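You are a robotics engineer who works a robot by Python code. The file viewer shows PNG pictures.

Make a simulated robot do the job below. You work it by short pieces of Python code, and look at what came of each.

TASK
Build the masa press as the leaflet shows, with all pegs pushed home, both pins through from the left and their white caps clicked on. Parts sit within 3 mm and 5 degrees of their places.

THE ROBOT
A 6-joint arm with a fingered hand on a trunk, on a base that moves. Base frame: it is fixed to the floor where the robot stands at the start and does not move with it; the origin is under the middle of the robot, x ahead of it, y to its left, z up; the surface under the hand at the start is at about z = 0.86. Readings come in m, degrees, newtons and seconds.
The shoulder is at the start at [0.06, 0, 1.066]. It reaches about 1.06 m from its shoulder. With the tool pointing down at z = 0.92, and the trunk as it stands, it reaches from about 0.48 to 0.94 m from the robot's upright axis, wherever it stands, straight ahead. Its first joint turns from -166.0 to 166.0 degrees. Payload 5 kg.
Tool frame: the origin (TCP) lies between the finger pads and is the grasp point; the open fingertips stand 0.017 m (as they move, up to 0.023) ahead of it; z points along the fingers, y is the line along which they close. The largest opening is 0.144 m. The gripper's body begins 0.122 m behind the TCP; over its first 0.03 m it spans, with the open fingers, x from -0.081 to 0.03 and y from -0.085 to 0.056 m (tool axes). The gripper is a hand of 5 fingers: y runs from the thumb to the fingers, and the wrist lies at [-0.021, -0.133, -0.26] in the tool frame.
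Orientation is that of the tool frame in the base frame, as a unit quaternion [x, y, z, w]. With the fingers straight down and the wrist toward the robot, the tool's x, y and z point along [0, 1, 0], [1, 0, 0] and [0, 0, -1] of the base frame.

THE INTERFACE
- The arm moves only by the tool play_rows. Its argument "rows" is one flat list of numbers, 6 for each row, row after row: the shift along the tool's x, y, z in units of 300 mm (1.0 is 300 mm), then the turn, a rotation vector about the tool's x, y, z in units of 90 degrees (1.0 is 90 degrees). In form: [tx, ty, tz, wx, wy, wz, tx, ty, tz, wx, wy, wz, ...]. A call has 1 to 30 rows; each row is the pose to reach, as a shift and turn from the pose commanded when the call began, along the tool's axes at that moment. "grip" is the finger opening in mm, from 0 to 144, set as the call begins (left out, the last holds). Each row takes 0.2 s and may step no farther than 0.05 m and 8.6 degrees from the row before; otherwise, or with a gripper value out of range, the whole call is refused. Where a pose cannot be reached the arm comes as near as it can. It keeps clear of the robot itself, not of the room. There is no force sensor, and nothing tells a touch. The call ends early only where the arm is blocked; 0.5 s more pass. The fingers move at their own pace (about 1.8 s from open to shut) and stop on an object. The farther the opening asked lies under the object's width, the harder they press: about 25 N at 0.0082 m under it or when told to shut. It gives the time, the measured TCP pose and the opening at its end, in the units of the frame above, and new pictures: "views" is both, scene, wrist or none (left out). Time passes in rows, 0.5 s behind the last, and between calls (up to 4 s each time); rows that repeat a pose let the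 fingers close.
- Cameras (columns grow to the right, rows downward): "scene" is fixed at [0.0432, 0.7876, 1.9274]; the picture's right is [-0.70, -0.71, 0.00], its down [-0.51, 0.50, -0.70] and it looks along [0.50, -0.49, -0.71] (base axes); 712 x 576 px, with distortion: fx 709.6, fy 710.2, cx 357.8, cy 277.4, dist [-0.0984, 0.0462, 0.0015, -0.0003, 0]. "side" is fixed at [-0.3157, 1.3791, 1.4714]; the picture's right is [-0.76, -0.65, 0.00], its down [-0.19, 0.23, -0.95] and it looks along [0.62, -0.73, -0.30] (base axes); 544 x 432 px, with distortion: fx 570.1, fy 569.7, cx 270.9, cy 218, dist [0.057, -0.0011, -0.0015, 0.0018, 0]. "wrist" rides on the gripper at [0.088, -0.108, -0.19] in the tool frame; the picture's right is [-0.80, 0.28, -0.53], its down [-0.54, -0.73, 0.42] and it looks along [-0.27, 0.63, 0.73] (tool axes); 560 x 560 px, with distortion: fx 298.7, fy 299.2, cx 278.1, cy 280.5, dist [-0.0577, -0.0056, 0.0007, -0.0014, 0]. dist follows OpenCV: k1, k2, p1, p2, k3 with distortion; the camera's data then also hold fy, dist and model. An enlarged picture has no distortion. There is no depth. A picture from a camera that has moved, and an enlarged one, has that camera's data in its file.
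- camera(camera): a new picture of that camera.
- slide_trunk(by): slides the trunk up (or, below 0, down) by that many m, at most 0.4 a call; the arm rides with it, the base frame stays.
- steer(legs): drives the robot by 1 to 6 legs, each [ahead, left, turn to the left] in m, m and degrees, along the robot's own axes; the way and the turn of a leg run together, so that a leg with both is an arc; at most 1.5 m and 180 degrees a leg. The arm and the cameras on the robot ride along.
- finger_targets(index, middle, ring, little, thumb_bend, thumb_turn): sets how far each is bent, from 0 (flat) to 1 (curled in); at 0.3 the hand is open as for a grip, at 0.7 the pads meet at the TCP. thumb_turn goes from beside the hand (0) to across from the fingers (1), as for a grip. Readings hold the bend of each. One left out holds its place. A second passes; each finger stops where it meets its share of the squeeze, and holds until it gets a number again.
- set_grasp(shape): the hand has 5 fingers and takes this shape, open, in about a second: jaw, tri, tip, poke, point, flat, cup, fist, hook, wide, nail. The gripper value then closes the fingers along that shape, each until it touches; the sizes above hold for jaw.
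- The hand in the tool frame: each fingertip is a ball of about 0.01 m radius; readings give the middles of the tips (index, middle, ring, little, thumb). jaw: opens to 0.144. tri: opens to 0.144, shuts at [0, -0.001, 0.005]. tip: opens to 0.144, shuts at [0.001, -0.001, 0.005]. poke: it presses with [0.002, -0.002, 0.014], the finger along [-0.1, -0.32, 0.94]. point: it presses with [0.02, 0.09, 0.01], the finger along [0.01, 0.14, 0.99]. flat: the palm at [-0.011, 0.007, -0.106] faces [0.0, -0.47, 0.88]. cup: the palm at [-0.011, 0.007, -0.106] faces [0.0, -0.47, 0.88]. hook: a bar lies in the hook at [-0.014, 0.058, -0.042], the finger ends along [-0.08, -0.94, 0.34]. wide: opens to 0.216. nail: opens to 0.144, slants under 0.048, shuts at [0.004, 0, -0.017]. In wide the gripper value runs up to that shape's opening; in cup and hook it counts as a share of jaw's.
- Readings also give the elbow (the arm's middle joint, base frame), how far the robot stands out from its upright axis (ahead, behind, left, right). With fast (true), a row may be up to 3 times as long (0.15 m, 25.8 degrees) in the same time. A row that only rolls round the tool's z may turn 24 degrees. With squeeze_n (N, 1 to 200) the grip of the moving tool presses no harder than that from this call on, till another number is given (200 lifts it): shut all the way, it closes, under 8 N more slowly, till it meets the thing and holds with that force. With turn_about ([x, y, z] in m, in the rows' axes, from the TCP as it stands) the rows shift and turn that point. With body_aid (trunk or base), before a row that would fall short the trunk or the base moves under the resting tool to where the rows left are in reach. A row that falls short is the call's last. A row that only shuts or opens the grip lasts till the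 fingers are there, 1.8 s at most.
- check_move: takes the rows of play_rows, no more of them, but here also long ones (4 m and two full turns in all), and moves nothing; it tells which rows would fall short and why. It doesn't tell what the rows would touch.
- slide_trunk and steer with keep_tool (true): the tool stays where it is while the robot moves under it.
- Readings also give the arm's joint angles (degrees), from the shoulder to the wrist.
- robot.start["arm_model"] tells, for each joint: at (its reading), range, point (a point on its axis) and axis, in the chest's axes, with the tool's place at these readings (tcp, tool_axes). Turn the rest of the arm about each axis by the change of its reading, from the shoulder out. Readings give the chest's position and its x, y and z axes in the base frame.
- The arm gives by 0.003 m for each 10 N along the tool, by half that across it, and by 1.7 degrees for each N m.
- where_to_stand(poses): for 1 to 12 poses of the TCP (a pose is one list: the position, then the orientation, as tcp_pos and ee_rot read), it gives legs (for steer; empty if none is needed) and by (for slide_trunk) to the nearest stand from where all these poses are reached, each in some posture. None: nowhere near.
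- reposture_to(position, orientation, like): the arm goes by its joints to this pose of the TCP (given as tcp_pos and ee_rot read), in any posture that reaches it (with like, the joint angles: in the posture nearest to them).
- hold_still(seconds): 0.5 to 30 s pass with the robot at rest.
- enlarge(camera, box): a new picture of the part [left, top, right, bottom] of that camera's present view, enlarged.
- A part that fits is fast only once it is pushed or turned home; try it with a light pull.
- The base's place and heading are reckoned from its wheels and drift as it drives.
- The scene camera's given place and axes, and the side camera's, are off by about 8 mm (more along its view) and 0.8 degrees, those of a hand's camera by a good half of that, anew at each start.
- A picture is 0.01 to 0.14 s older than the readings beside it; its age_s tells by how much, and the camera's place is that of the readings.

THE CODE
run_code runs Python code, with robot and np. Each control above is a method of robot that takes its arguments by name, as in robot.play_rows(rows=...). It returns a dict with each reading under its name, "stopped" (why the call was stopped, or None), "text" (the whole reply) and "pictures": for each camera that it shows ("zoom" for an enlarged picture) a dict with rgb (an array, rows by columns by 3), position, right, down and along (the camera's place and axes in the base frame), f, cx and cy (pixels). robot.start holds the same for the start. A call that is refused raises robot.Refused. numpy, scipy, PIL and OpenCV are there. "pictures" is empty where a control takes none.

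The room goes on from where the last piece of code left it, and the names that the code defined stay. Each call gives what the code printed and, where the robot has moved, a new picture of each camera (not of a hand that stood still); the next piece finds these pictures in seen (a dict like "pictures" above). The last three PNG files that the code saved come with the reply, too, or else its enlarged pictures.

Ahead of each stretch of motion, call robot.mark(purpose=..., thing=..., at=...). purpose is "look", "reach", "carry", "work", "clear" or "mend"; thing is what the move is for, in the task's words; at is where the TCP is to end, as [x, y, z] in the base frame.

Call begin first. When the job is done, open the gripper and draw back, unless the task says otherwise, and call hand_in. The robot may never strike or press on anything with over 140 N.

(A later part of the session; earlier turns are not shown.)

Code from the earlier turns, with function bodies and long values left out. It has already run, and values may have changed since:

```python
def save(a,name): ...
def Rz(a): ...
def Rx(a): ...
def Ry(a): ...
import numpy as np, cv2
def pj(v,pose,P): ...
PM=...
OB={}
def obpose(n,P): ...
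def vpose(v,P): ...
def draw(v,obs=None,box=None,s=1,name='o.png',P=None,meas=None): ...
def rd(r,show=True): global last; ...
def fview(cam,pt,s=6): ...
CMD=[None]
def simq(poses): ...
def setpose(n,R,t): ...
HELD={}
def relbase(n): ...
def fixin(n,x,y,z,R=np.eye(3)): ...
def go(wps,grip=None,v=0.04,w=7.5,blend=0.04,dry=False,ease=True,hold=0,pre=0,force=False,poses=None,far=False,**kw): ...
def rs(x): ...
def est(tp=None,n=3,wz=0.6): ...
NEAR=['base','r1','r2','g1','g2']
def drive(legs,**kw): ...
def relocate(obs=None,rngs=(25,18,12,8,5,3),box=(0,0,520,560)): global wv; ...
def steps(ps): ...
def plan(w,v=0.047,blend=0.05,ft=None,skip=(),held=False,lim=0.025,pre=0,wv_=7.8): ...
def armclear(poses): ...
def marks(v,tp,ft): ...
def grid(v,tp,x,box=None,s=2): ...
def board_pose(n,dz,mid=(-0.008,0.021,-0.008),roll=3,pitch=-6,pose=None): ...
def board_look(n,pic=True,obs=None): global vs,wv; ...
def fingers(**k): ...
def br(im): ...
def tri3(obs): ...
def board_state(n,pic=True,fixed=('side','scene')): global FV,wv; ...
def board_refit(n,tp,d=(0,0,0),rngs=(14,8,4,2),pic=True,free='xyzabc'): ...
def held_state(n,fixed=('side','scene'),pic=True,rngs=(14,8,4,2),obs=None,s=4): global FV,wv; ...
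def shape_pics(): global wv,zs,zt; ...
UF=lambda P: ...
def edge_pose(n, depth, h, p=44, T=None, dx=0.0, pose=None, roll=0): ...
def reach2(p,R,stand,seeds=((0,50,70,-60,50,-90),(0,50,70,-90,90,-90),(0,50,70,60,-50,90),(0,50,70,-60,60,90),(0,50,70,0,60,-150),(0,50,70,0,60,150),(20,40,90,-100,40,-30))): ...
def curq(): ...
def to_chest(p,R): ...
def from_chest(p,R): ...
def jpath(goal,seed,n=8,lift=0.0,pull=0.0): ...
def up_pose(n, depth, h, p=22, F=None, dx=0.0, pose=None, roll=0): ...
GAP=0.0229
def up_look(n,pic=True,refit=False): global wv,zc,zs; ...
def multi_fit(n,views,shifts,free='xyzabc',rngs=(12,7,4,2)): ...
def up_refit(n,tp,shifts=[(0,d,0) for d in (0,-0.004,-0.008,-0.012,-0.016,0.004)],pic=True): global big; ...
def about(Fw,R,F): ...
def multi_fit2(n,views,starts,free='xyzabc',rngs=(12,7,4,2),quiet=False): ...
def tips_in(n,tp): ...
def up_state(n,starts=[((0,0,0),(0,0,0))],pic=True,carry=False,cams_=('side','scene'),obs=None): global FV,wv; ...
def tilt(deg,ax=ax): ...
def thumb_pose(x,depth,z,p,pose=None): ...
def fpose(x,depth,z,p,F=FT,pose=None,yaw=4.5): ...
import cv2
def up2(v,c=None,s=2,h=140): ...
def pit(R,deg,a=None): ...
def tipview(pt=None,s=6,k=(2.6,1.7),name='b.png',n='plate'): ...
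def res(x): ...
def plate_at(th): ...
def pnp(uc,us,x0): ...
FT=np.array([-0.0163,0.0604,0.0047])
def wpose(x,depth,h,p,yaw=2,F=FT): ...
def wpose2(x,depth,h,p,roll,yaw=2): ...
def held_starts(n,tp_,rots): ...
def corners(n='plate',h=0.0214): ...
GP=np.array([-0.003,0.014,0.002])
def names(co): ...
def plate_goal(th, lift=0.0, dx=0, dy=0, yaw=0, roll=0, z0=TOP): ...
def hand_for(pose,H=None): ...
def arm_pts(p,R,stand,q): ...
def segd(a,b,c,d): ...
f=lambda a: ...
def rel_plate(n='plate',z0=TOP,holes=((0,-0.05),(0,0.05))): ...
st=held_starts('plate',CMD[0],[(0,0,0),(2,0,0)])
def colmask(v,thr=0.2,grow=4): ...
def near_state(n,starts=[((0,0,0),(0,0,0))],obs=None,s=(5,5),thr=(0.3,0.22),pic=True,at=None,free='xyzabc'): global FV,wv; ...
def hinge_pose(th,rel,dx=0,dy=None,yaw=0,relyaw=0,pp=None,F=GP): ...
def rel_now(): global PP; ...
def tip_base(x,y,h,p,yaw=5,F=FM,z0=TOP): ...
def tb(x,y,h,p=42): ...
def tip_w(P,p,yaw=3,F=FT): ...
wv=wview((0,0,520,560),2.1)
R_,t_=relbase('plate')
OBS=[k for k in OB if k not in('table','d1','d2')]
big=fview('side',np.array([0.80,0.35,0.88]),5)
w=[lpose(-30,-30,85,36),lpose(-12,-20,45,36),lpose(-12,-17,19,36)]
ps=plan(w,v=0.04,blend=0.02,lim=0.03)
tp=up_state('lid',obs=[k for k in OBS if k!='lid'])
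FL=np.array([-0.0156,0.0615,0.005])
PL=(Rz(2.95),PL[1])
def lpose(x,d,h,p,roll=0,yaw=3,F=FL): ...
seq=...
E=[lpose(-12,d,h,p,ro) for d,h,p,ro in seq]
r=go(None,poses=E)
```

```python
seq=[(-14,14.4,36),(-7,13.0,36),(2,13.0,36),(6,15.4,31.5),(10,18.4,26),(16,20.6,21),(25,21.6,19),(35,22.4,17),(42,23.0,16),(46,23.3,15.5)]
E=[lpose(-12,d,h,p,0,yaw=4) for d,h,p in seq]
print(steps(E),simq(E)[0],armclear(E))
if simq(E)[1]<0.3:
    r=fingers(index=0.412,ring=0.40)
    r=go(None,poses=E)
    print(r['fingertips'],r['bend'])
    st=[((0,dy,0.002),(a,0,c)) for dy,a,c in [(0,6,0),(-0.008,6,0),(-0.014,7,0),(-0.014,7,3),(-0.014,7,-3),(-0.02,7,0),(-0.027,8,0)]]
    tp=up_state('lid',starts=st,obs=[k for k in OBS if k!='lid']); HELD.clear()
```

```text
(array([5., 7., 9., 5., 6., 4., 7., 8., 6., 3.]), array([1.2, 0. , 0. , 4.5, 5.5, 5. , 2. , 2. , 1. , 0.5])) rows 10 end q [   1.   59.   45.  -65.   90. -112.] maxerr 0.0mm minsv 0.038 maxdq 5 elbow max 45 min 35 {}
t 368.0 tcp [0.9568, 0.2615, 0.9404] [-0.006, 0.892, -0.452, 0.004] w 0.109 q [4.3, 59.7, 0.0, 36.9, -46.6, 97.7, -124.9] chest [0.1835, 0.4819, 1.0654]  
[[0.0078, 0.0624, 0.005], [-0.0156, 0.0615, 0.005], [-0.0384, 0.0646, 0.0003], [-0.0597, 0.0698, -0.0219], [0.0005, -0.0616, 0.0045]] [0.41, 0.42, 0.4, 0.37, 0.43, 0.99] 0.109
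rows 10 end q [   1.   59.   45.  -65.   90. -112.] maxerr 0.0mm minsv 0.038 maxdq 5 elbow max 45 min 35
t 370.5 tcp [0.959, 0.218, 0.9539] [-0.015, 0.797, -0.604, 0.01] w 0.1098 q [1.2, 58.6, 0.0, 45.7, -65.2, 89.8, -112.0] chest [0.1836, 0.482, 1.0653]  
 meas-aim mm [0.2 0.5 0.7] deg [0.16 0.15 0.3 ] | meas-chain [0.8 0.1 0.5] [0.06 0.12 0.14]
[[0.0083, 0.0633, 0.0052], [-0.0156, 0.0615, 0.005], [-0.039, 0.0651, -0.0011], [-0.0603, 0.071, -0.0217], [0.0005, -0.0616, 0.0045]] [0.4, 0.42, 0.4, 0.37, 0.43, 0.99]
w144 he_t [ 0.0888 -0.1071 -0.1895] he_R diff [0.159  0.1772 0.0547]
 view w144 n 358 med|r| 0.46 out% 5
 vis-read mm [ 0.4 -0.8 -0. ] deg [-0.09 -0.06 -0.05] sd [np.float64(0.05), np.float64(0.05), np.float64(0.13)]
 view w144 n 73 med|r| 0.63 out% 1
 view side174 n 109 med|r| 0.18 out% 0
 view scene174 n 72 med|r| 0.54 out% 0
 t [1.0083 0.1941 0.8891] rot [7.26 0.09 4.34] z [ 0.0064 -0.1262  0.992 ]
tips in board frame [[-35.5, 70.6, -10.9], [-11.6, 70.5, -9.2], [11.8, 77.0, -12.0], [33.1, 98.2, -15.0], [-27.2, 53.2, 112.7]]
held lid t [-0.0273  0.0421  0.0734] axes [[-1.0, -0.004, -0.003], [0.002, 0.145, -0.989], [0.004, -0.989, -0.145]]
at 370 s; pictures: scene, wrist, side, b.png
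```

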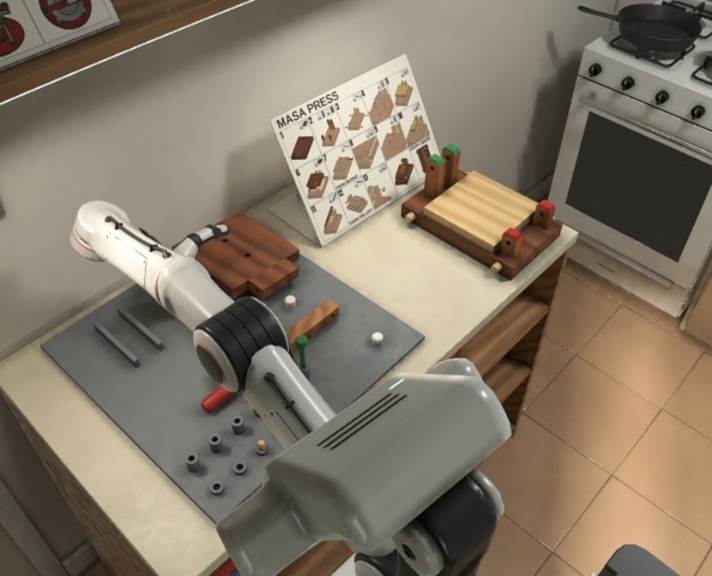

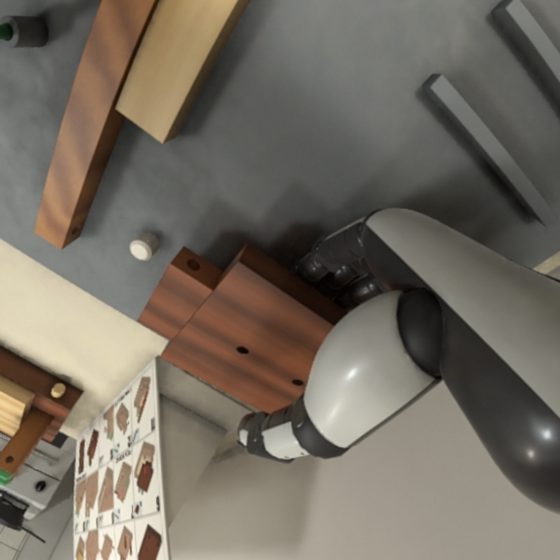

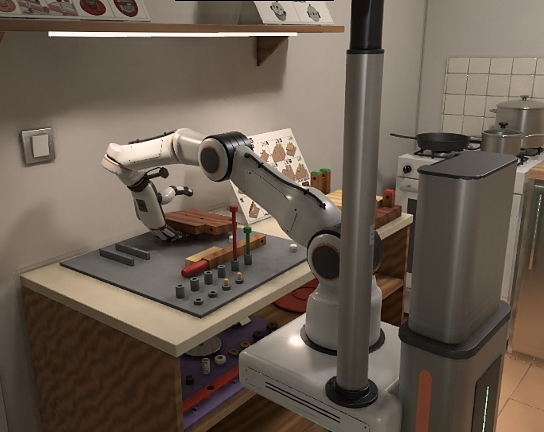

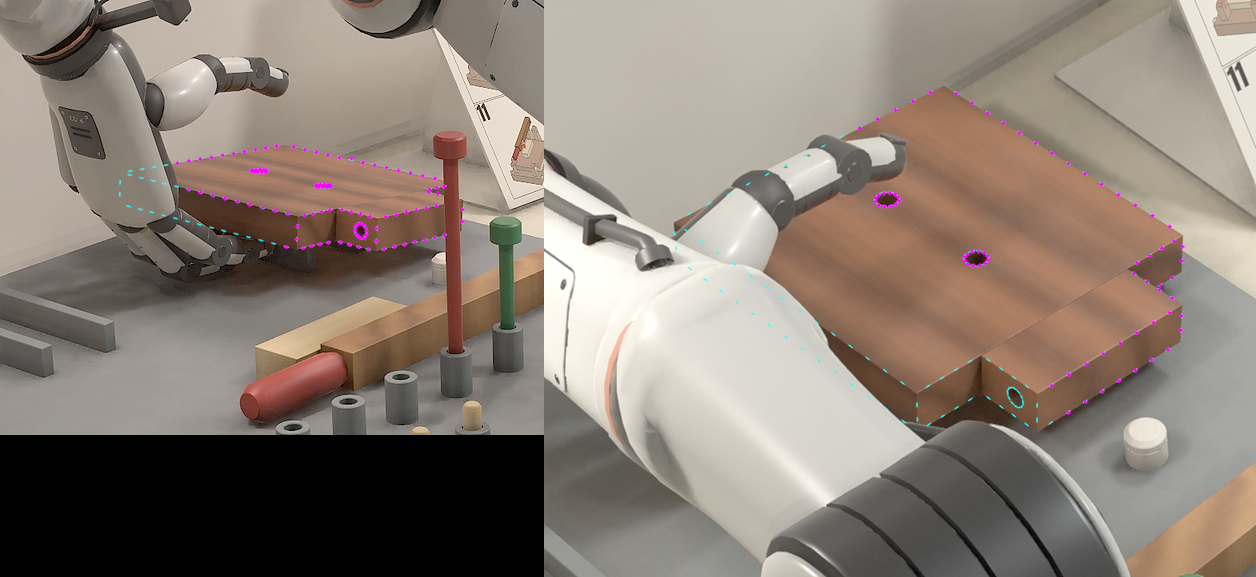

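```python
Xt=np.array(last['fingertips'])@tp[0].T+tp[1]; print(Xt.round(4))
v=fview('side',Xt[0]+np.array([-0.01,-0.01,0]),6)
im=np.clip((v['rgb']/255.)**0.4*255,0,255).astype(np.uint8).copy()
for yy,col in ((0.2475,(255,0,0)),(0.2395,(0,255,0))):
    for xx in np.arange(0.90,1.0,0.01):
        for zz in (0.8649,0.8878):
            u=pj(v,vpose(v,PM),np.array([[xx,yy+(xx-1.005)*0.052,zz]]))[0][0]; im[int(round(u[1])),int(round(u[0]))]=col
save(cv2.resize(np.ascontiguousarray(im[160:290,160:440]),None,fx=5,fy=5,interpolation=cv2.INTER_CUBIC),'b.png')
```

```text
[[0.9674 0.2626 0.887 ]
 [0.9913 0.2641 0.8888]
 [1.0141 0.2726 0.8869]
 [1.0338 0.2956 0.8867]
 [0.9778 0.2304 1.0075]]
at 370 s; pictures: b.png
```

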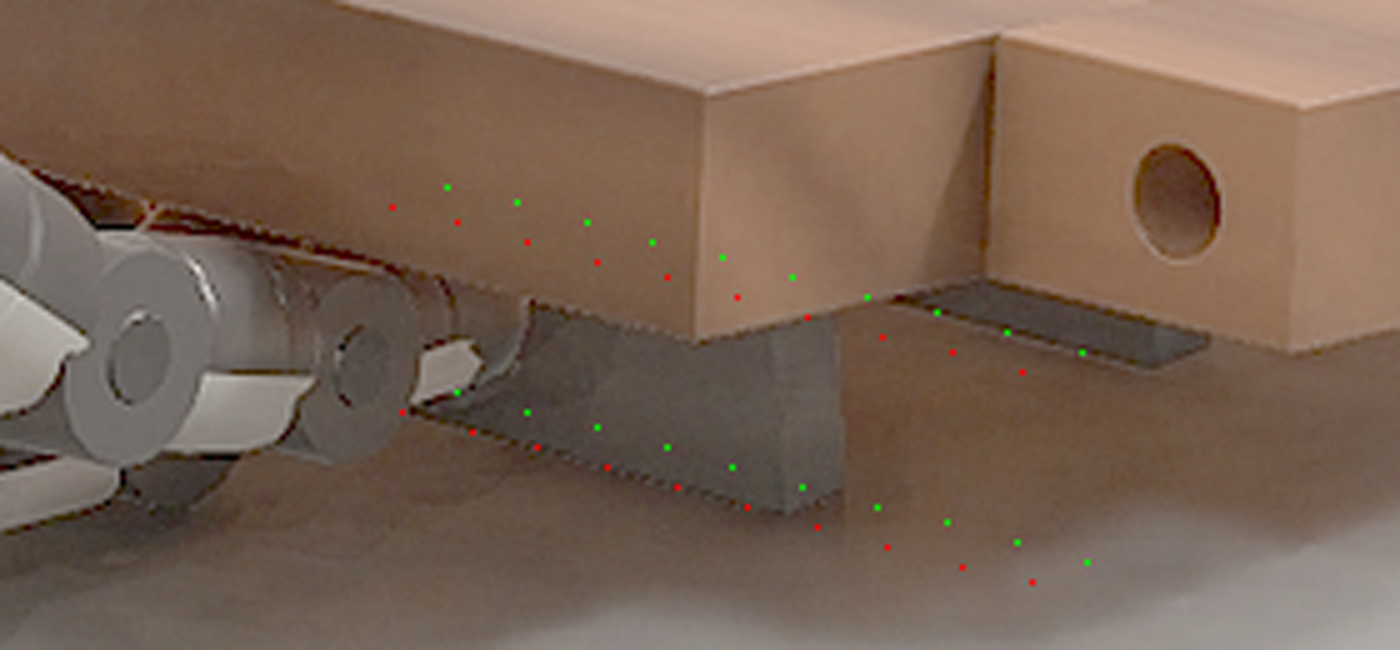

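```python
CMD[0]=est(tp); R0,p0=CMD[0]
PL0=PL
E=[lpose(-11.5,d,h,p,0,yaw=4) for d,h,p in [(48,23.4,15.2),(50.5,23.5,15),(51.5,23.5,15)]]
print(steps(E))
r=go(None,poses=E)
print(r['fingertips'],r['bend'])
tp=up_state('lid',starts=[((0,0,0),(0,0,0)),((0,-0.004,0),(0,0,0))],obs=[k for k in OBS if k!='lid'],pic=False); HELD.clear()
print((np.array(last['fingertips'])@tp[0].T+tp[1]).round(4))
```

```text
est-vis mm [-0.3  0.2 -0.3] deg [-0.01 -0.02 -0.09]
(array([2., 2., 1.]), array([0.4, 0.2, 0. ]))
rows 3 end q [   2.   60.   44.  -66.   90. -112.] maxerr 0.0mm minsv 0.053 maxdq 1 elbow max 44 min 44
t 371.5 tcp [0.9584, 0.2142, 0.9521] [-0.011, 0.796, -0.605, 0.009] w 0.1091 q [1.5, 59.0, 0.0, 45.1, -65.3, 89.9, -111.8] chest [0.1835, 0.4822, 1.0654]  
 meas-aim mm [-1.   1.6 -1.4] deg [ 0.5  -0.01 -0.13] | meas-chain [-0.1  1.  -1.2] [ 0.38  0.02 -0.11]
[[0.0085, 0.0615, 0.0063], [-0.0156, 0.0615, 0.005], [-0.039, 0.0651, -0.0011], [-0.0603, 0.071, -0.0217], [0.0005, -0.0616, 0.0045]] [0.41, 0.42, 0.4, 0.37, 0.43, 0.99]
w145 he_t [ 0.0866 -0.1071 -0.1904] he_R diff [0.1302 0.1664 0.1694]
 view w145 n 355 med|r| 0.48 out% 5
 vis-read mm [ 1.1 -0.1  1. ] deg [-0.05 -0.11 -0.06] sd [np.float64(0.05), np.float64(0.05), np.float64(0.13)]
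 view w145 n 73 med|r| 0.57 out% 3
 view side175 n 107 med|r| 0.2 out% 0
 view scene175 n 72 med|r| 0.53 out% 0
 t [1.0083 0.1941 0.889 ] rot [7.03 0.1  4.35] z [ 0.0063 -0.1223  0.9925]
tips in board frame [[-35.4, 66.0, -9.5], [-11.3, 67.1, -9.3], [12.2, 73.4, -11.9], [33.7, 94.4, -14.7], [-27.6, 49.7, 112.6]]
held lid t [-0.0275  0.0426  0.0699] axes [[-1.0, 0.002, -0.009], [0.009, 0.146, -0.989], [-0.001, -0.989, -0.146]]
[[0.9679 0.2579 0.8876]
 [0.9919 0.2608 0.888 ]
 [1.0148 0.2691 0.8862]
 [1.0346 0.2919 0.8861]
 [0.9777 0.2275 1.0068]]
at 372 s; pictures: scene, wrist, side, 1939_zoom.png, 1940_zoom.png, 1941_zoom.png
```

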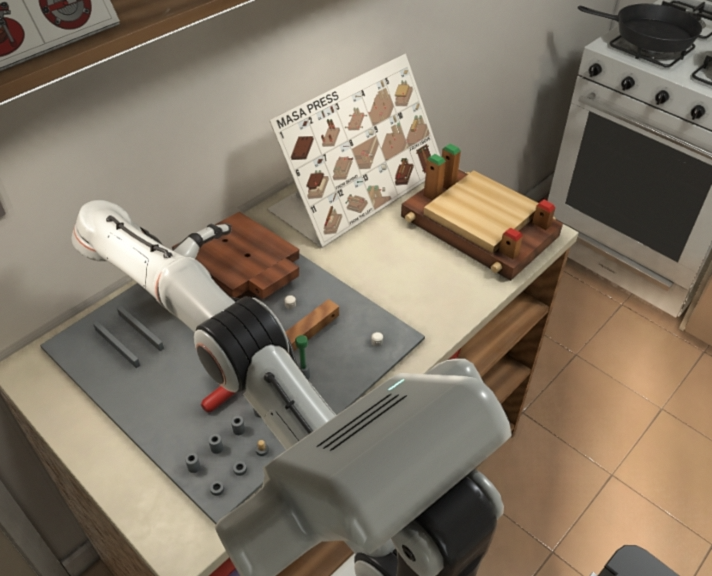

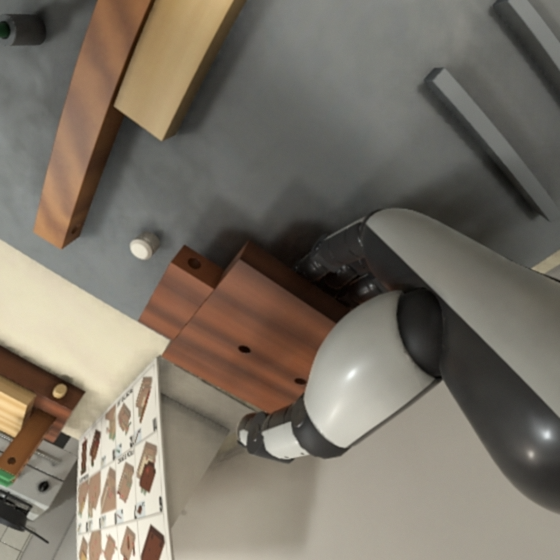

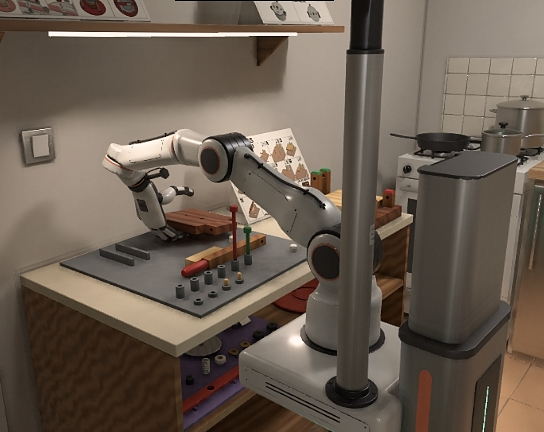

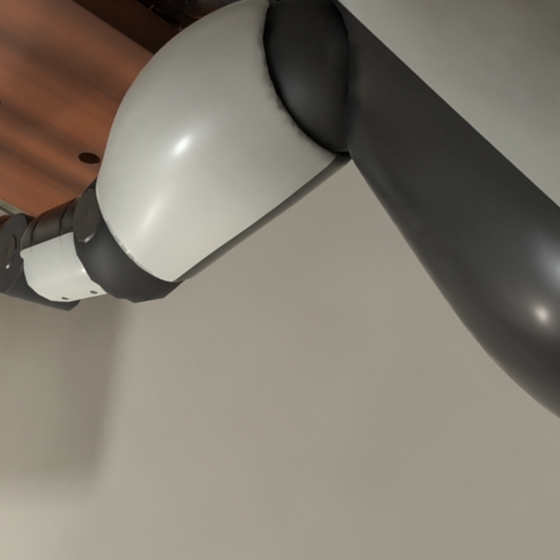

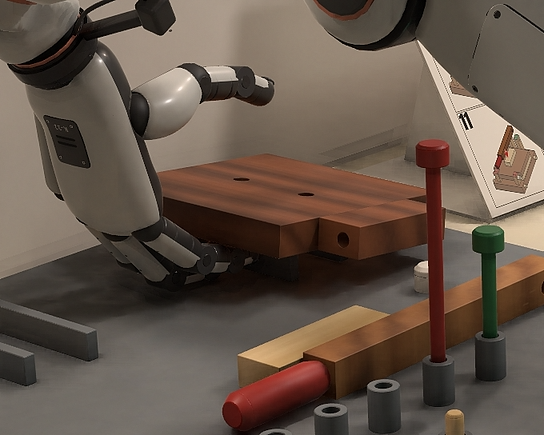

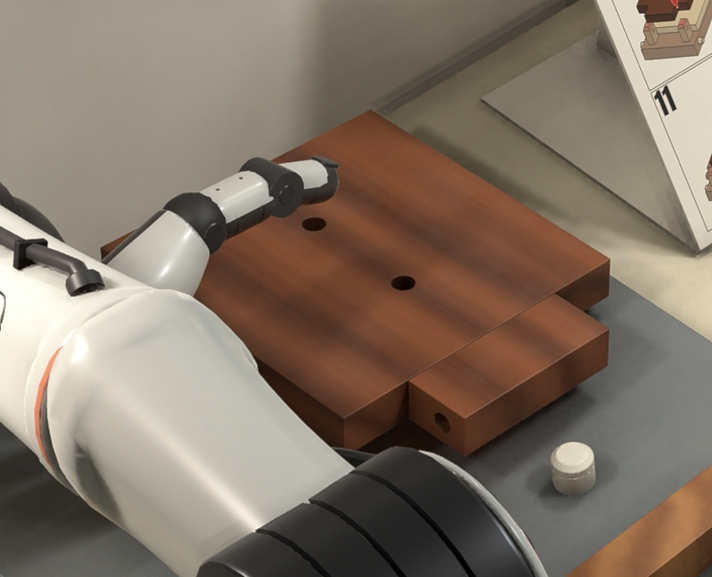

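```python
CMD[0]=est(tp); R0,p0=CMD[0]
axh=Rz(4)@np.array([1.0,0,0]); Fp=np.array([-0.004,0.046,0.005]); P0=p0+R0@Fp
E=[(P0+np.array([0,0.0005,0.001])*min(1,3*u+0.3)-pit(R0,-7*u,axh)@Fp,pit(R0,-7*u,axh)) for u in (0.02,0.12,0.3,0.55,0.8,0.95,1.0)]
E+=[E[-1]]*6
print(simq(E)[0])
robot.mark(purpose='reach',thing='dark lid',at=[float(x) for x in E[-1][0]])
r=go(None,poses=E,grip=0)
print(r['fingertips'],r['bend'],r['width'])
Rq,tq=obpose('lid',PM); ax_=Rq[:,0]
def lid_at(th,dy=0):
    R=Rz(4.3)@Rx(th); c=np.array([1.0083,0.1941,0])+Rz(4.3)@np.array([0,-0.092+dy,0]); c[2]=0.8655; return R,c-R@np.array([0,-0.095,0])
setpose('lid',*lid_at(19))
st=[((dx,dy,dz),(a,b,c)) for dx,dy,dz,a,b,c in [(0,0,0,0,0,0),(0,0.006,0,0,0,0),(0,-0.006,0,0,0,0),(0,0,0,0,0,3),(0,0,0,0,0,-3),(0,0,0.005,3,0,0),(0,0,-0.005,-3,0,0),(0,0,0.006,0,-4,0),(0,0,0.006,0,4,0)]]
OBL=[k for k in OBS if k!='lid']
tp=up_state('lid',starts=st,obs=OBL); corners('lid');
```

```text
est-vis mm [-0.2 -0.8  0.2] deg [-0.25  0.06  0.09]
rows 13 end q [   4.   60.   40.  -59.   92. -119.] maxerr 0.0mm minsv 0.046 maxdq 2 elbow max 44 min 40
rows 13 end q [   4.   60.   40.  -59.   92. -119.] maxerr 0.0mm minsv 0.046 maxdq 2 elbow max 44 min 40
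t 375.3 tcp [0.9591, 0.2078, 0.9524] [-0.013, 0.828, -0.56, 0.009] w 0.0406 q [3.8, 58.8, 0.0, 42.2, -58.8, 91.1, -117.9] chest [0.1838, 0.4819, 1.0653]  
 meas-aim mm [-0.4 -0.5 -0.6] deg [-0.37  0.03  0.16] | meas-chain [ 0.5 -0.3 -0.7] [-0.25  0.01  0.06]
[[0.0084, 0.036, 0.0056], [-0.0163, 0.0353, 0.0046], [-0.0382, 0.0376, 0.0005], [-0.0604, 0.0541, -0.0167], [0.0018, -0.0053, -0.0006]] [0.56, 0.56, 0.56, 0.47, 0.79, 1.0] 0.0406
w146 he_t [ 0.0863 -0.1082 -0.1897] he_R diff [ 0.1012  0.1175 -0.0428]
 view w146 n 297 med|r| 0.46 out% 3
 vis-read mm [ 0.3 -0.6  0.9] deg [-0.06 -0.06  0.02] sd [np.float64(0.05), np.float64(0.05), np.float64(0.14)]
 view w146 n 83 med|r| 0.52 out% 1
 view side176 n 32 med|r| 0.21 out% 0
 view scene176 n 73 med|r| 0.47 out% 0
 t [1.0087 0.1864 0.8977] rot [19.82  0.73  3.97] z [ 0.0243 -0.3383  0.9407]
tips in board frame [[-36.1, 66.4, -7.5], [-11.4, 67.5, -6.7], [10.5, 71.7, -8.9], [32.7, 89.4, -24.7], [-29.5, 71.2, 34.0]]
held lid t [-0.0276  0.0263  0.0718] axes [[-1.0, 0.001, 0.002], [-0.002, 0.034, -0.999], [-0.001, -0.999, -0.034]]
corners FF,FN,BF,BN [[0.9202, 0.0906, 0.8656], [0.9077, 0.2689, 0.93], [1.1097, 0.1039, 0.8655], [1.0972, 0.2822, 0.9299]]
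at 375 s; pictures: scene, wrist, side, b.png
```

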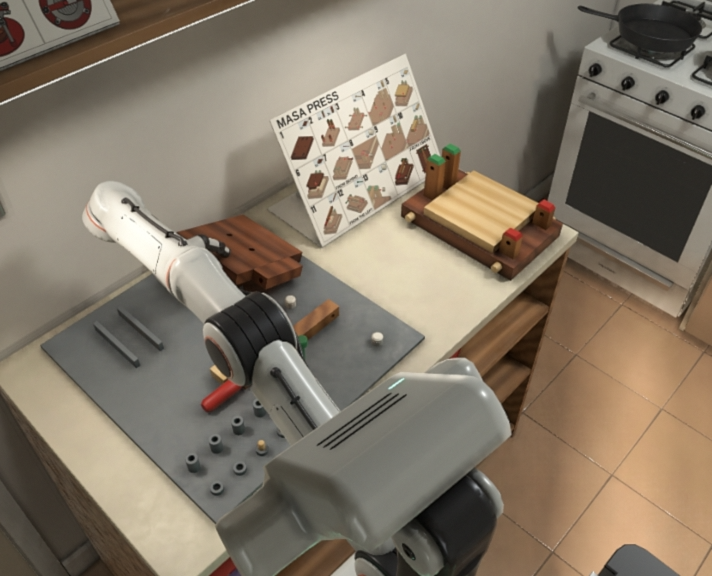

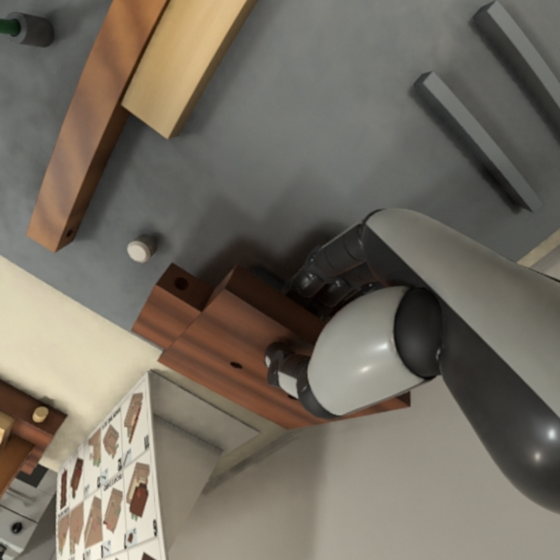

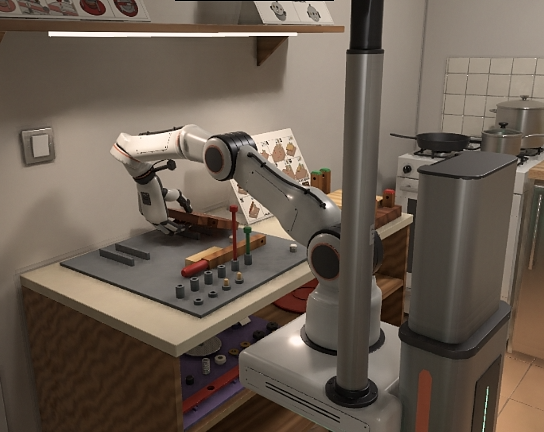

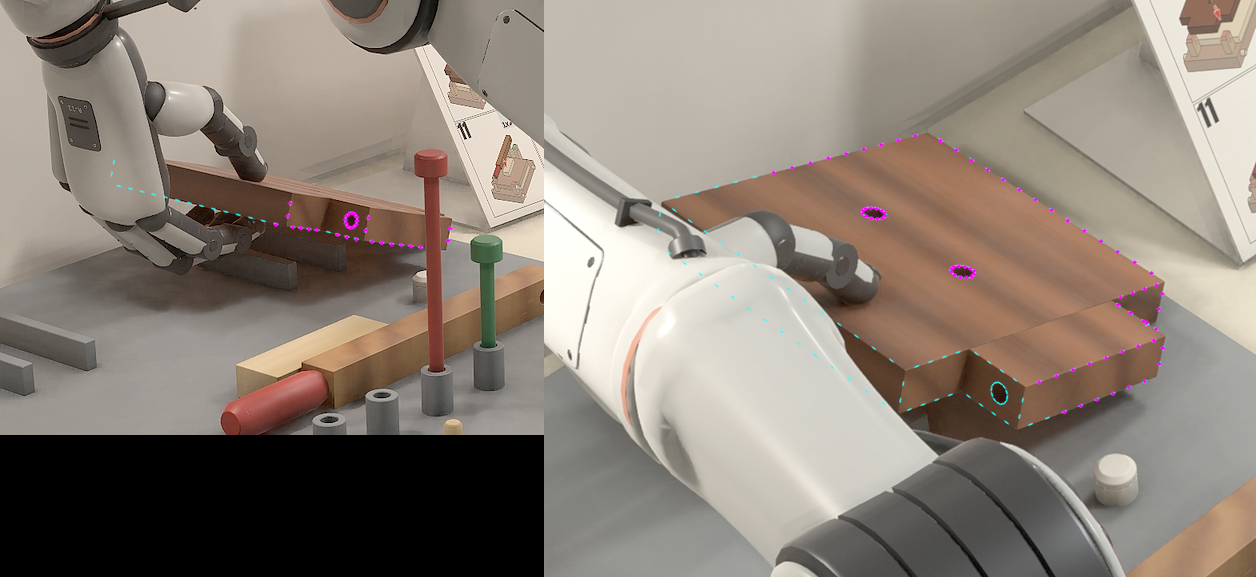

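```python
CMD[0]=est(tp); R0,p0=CMD[0]
G0=p0+R0@GP
E=[(G0+np.array([0,-0.004*u,0.030*u])-pit(R0,12*u,axh)@GP,pit(R0,12*u,axh)) for u in (0.08,0.25,0.45,0.65,0.82,0.95,1.0)]
print(simq(E)[0])
robot.mark(purpose='carry',thing='dark lid',at=[float(x) for x in E[-1][0]])
r=go(None,poses=E)
print(r['fingertips'],r['bend'],r['width'])
st=held_starts('lid',CMD[0],[(0,0,0),(6,0,0),(10,0,0),(14,0,0),(17,0,0),(20,0,0),(23,0,0),(17,3,0),(17,-3,0),(17,0,-3),(17,0,3)])
tp=up_state('lid',starts=st,obs=OBL); corners('lid');
```

```text
est-vis mm [ 0.   0.6 -0. ] deg [ 0.24  0.02 -0.07]
rows 7 end q [   1.   59.   45.  -72.   92. -112.] maxerr 0.0mm minsv 0.048 maxdq 3 elbow max 45 min 41
rows 7 end q [   1.   59.   45.  -72.   92. -112.] maxerr 0.0mm minsv 0.048 maxdq 3 elbow max 45 min 41
t 377.4 tcp [0.9574, 0.2076, 0.9836] [-0.012, 0.768, -0.64, 0.011] w 0.0371 q [0.7, 57.6, 0.0, 46.1, -71.0, 91.4, -111.0] chest [0.184, 0.4817, 1.0653]  
 meas-aim mm [-1.8  0.9 -0. ] deg [0.35 0.01 0.08] | meas-chain [-1.   0.5  0.2] [ 0.25 -0.02  0.1 ]
[[0.0091, 0.0344, 0.0056], [-0.0163, 0.0353, 0.0046], [-0.0396, 0.0366, 0.0], [-0.0604, 0.0541, -0.0167], [0.0008, -0.0093, 0.0008]] [0.56, 0.56, 0.56, 0.47, 0.65, 1.0] 0.0371
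w147 he_t [ 0.0856 -0.1069 -0.1889] he_R diff [0.1101 0.2271 0.0461]
 view w147 n 430 med|r| 0.4 out% 4
 vis-read mm [ 1.2 -0.7 -0.1] deg [ 0.08 -0.02 -0.08] sd [np.float64(0.05), np.float64(0.04), np.float64(0.09)]
 view w147 n 64 med|r| 0.63 out% 0
 view side177 n 77 med|r| 0.23 out% 1
 view scene177 n 117 med|r| 0.25 out% 0
 t [1.0055 0.1844 0.919 ] rot [27.94  2.53  2.12] z [ 0.0512 -0.4676  0.8825]
tips in board frame [[-36.4, 62.8, -6.3], [-11.0, 64.5, -6.9], [12.2, 69.4, -9.1], [33.0, 80.8, -30.4], [-29.5, 80.9, 34.1]]
held lid t [-0.025   0.0485  0.0685] axes [[-0.999, 0.03, 0.03], [-0.038, -0.301, -0.953], [-0.02, -0.953, 0.302]]
corners FF,FN,BF,BN [[0.913, 0.0961, 0.8776], [0.9082, 0.2638, 0.9668], [1.1027, 0.1049, 0.8713], [1.0979, 0.2726, 0.9604]]
at 377 s; pictures: scene, wrist, side, b.png
```

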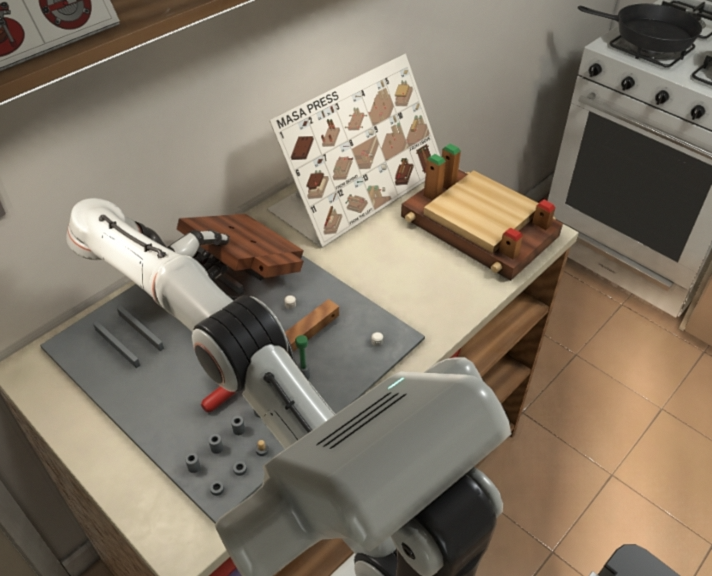

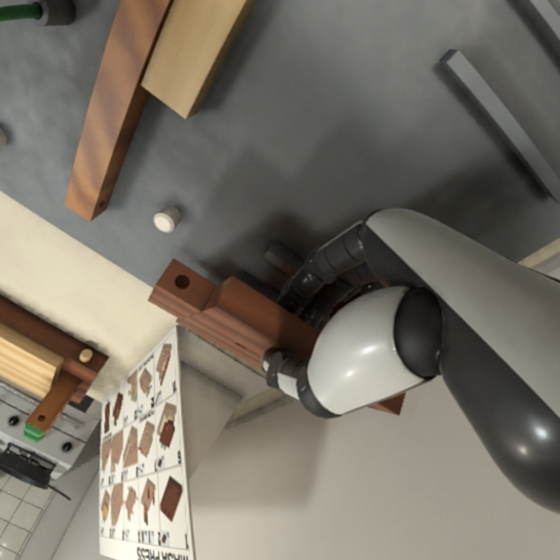

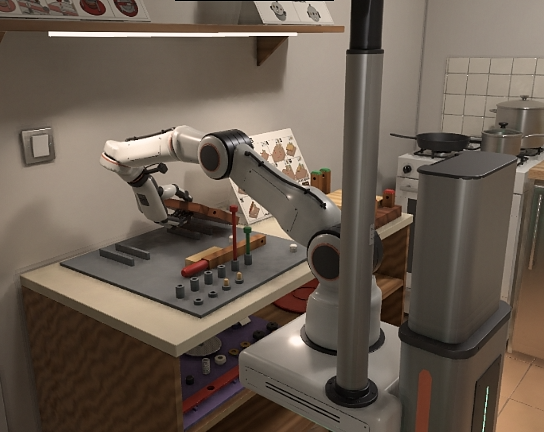

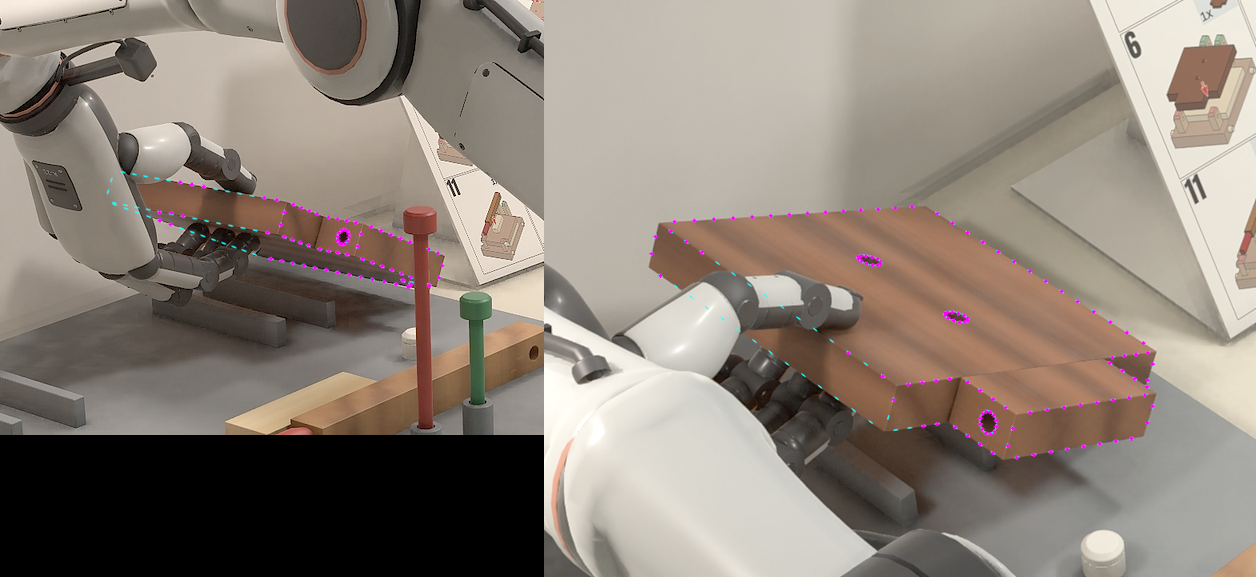

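```python
CMD[0]=est(tp); R0,p0=CMD[0]
w=[(p0+np.array([-0.01,0.008,0.05]),R0),(np.array([0.80,0.33,1.15]),R0)]
ps=plan(w,v=0.03,blend=0.03,held=True,lim=0.04)
ac=armclear(ps); print(ac)
if min([v_[0] for v_ in ac.values()]+[1])>0.02 and simq(ps)[1]<0.3:
    robot.mark(purpose='carry',thing='dark lid',at=[0.80,0.33,1.15])
    r=go(None,poses=ps)
    print(r['fingertips'],r['bend'],r['width'])
    st=held_starts('lid',CMD[0],[(0,0,0),(3,0,0),(6,2,0),(2,2,-3),(2,2,3)])
    tp=up_state('lid',starts=st,obs=OBL); corners('lid')
```

```text
est-vis mm [ 0.3  0.1 -0. ] deg [-0.19 -0.   -0.04]
n 11 maxstep 29.0 0.0 | rows 11 end q [  -8.   19.   84.  -74.  100. -109.] maxerr 0.0mm minsv 0.054 maxdq 7 elbow max 84 min 45
  [(18.0, 'mat', 'PART', 0), (28.2, 'table', 'PART', 0)]
{'shelf': (0.03, 6)}
rows 11 end q [  -8.   19.   84.  -74.  100. -109.] maxerr 0.0mm minsv 0.054 maxdq 7 elbow max 84 min 45
t 380.0 tcp [0.7829, 0.3044, 1.1552] [-0.011, 0.767, -0.641, 0.011] w 0.0373 q [-8.4, 18.1, 0.0, 85.2, -73.6, 99.6, -108.5] chest [0.183, 0.4821, 1.0653]  
 meas-aim mm [-3.   1.6  0.7] deg [-0.05 -0.05  0.03] | meas-chain [-2.5  1.5  0.8] [ 0.08 -0.09  0.01]
[[0.0089, 0.0361, 0.0055], [-0.0155, 0.0362, 0.0061], [-0.0396, 0.0364, 0.0003], [-0.0604, 0.0541, -0.0167], [0.0017, -0.0075, -0.0004]] [0.56, 0.55, 0.56, 0.47, 0.64, 1.0] 0.0373
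w148 he_t [ 0.0878 -0.1069 -0.1889] he_R diff [-0.1504 -0.0516 -0.0688]
 view w148 n 1046 med|r| 0.5 out% 6
 vis-read mm [ 0.9 -0.7  0.3] deg [ 0.04 -0.07  0.24] sd [np.float64(0.07), np.float64(0.05), np.float64(0.08)]
 view w148 n 78 med|r| 0.41 out% 1
 view side178 n 84 med|r| 0.54 out% 0
 view scene178 n 40 med|r| 0.27 out% 2
 t [0.8253 0.2725 1.0925] rot [26.52  1.12  0.34] z [ 0.0202 -0.4464  0.8946]
tips in board frame [[-36.1, 62.5, -7.2], [-11.7, 63.5, -7.4], [12.0, 70.6, -9.5], [31.8, 83.3, -31.4], [-29.7, 80.9, 32.9]]
held lid t [-0.0228  0.047   0.0698] axes [[-0.998, 0.009, 0.067], [-0.067, -0.281, -0.957], [0.01, -0.96, 0.281]]
corners FF,FN,BF,BN [[0.7305, 0.1865, 1.0517], [0.7302, 0.3565, 1.1366], [0.9204, 0.1885, 1.0484], [0.9202, 0.3585, 1.1332]]
at 380 s; pictures: scene, wrist, side, b.png
```

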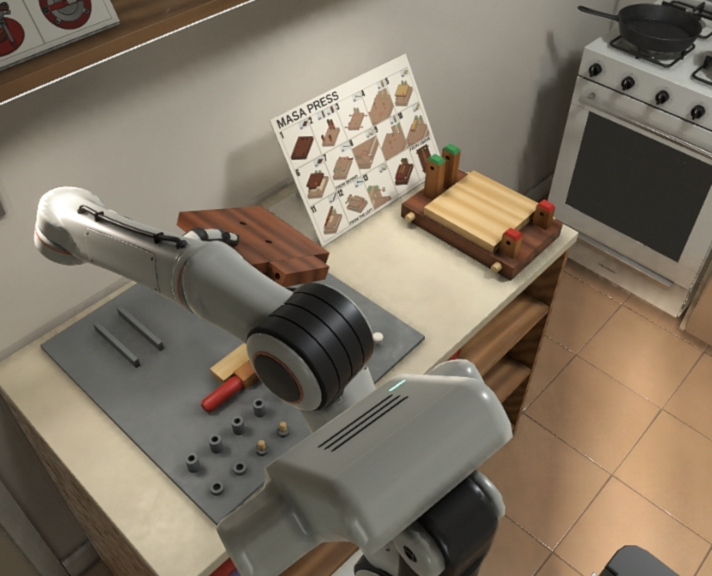

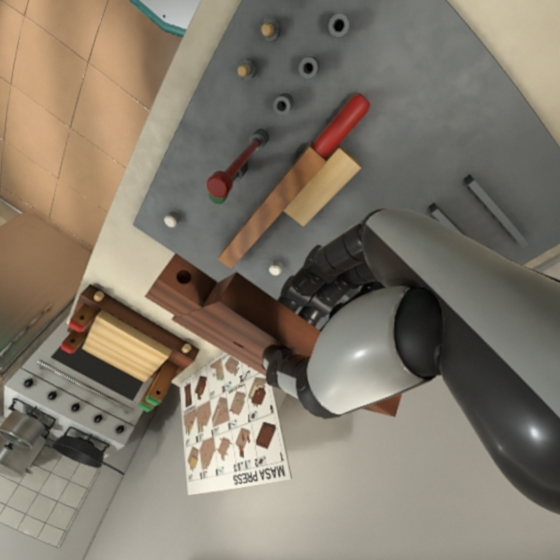

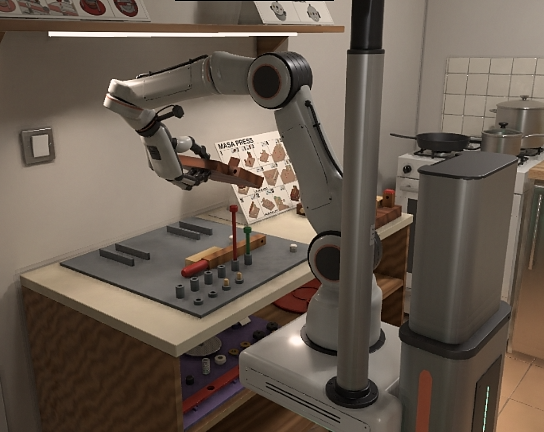

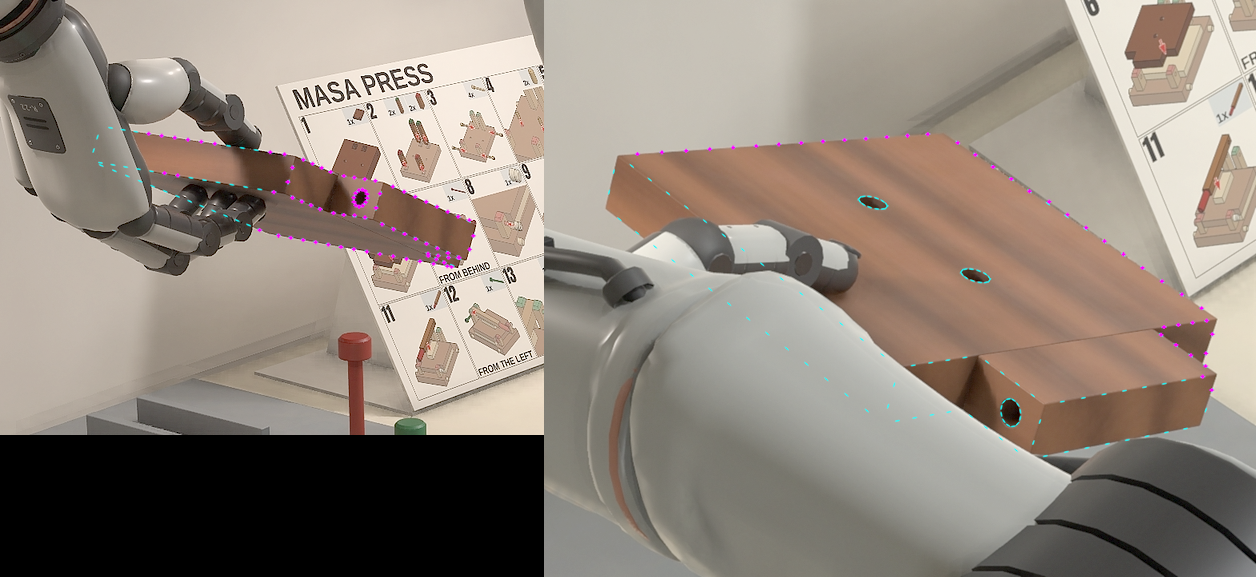

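```python
robot.mark(purpose='carry',thing='dark lid',at=[0.72,-0.13,1.15])
H0=dict(HELD)
r=drive([[-0.075,-0.46,0.0]])
print(r['fingertips'],r['bend'],r['width'])
tp=relocate(obs=OBL)
print(tp[1])
st=held_starts('lid',tp,[(0,0,0),(3,0,0),(2,2,-3),(2,2,3)])
tp=near_state('lid',starts=st,obs=OBL,s=(4.5,4.5)); 
ZL=0.0404+0.0224
rel_plate('lid',ZL,holes=((-0.1203,-0.052),(-0.1203,0.052)));
```

```text
t 382.9 tcp [0.6859, -0.1594, 1.1561] [-0.005, 0.767, -0.641, 0.006] w 0.0373 q [-8.4, 18.3, 0.0, 84.8, -73.7, 99.9, -108.6] chest [0.09, 0.0279, 1.066]  
[0.0891, 0.0269, -3.3]
[[0.0089, 0.0361, 0.0055], [-0.0155, 0.0362, 0.0061], [-0.0396, 0.0364, 0.0003], [-0.0604, 0.0541, -0.0167], [0.0017, -0.0075, -0.0004]] [0.55, 0.55, 0.56, 0.47, 0.63, 1.0] 0.0373
w149 he_t [ 0.0849 -0.1075 -0.1897] he_R diff [-0.048   0.2761 -0.0781]
 view w149 n 229 med|r| 0.61 out% 4
 vis-read mm [ 0.3  3.  -2.7] deg [-0.34 -0.24  0.58]
he [ 5.4 -3.1 -5.5] [-0.44  0.63 -0.4 ] rms mm [0.68 0.85 0.64] deg [0.08 0.09 0.08]
s6 [26.2  0.1 -4.2] [-0.03 -0.02  2.24]
s7 [23.9 -2.4 -5. ] [-0.04  0.06  2.81]
[ 0.7184 -0.1326  1.1492]
w150 he_t [ 0.0849 -0.1075 -0.1897] he_R diff [-0.048   0.2761 -0.0781]
 view w150 n 222 med|r| 0.36 out% 1
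 vis-read mm [ 1.6 -0.2  0.6] deg [-0.01 -0.02 -0.16] sd [np.float64(0.17), np.float64(0.27), np.float64(0.09)]
 view w150 n 78 med|r| 0.33 out% 0
 view side179 n 44 med|r| 0.59 out% 0
 view scene179 n 50 med|r| 0.38 out% 0
 t [ 0.747  -0.1917  1.0928] rot [26.42  0.96 -0.13] z [ 0.0156 -0.4449  0.8954]
tips in board frame [[-36.1, 62.6, -7.3], [-11.7, 63.5, -7.5], [12.0, 70.5, -9.5], [31.8, 83.2, -31.5], [-29.6, 80.9, 32.8]]
held lid t [-0.0231  0.0469  0.0698] axes [[-0.998, 0.008, 0.062], [-0.062, -0.28, -0.958], [0.01, -0.96, 0.28]]
yaw -2.03 roll 0.95 tilt 26.42 | FF [-75.8  15.8 134.6] BF [114.1   9.1 131.4] FN [-68.3 185.8 219.1] BN [121.5 179.1 216. ] holes [array([-99.4,  55.2, 154.1]), array([-95.3, 148.2, 200.4])]
at 383 s; pictures: scene, wrist, side, b.png
```

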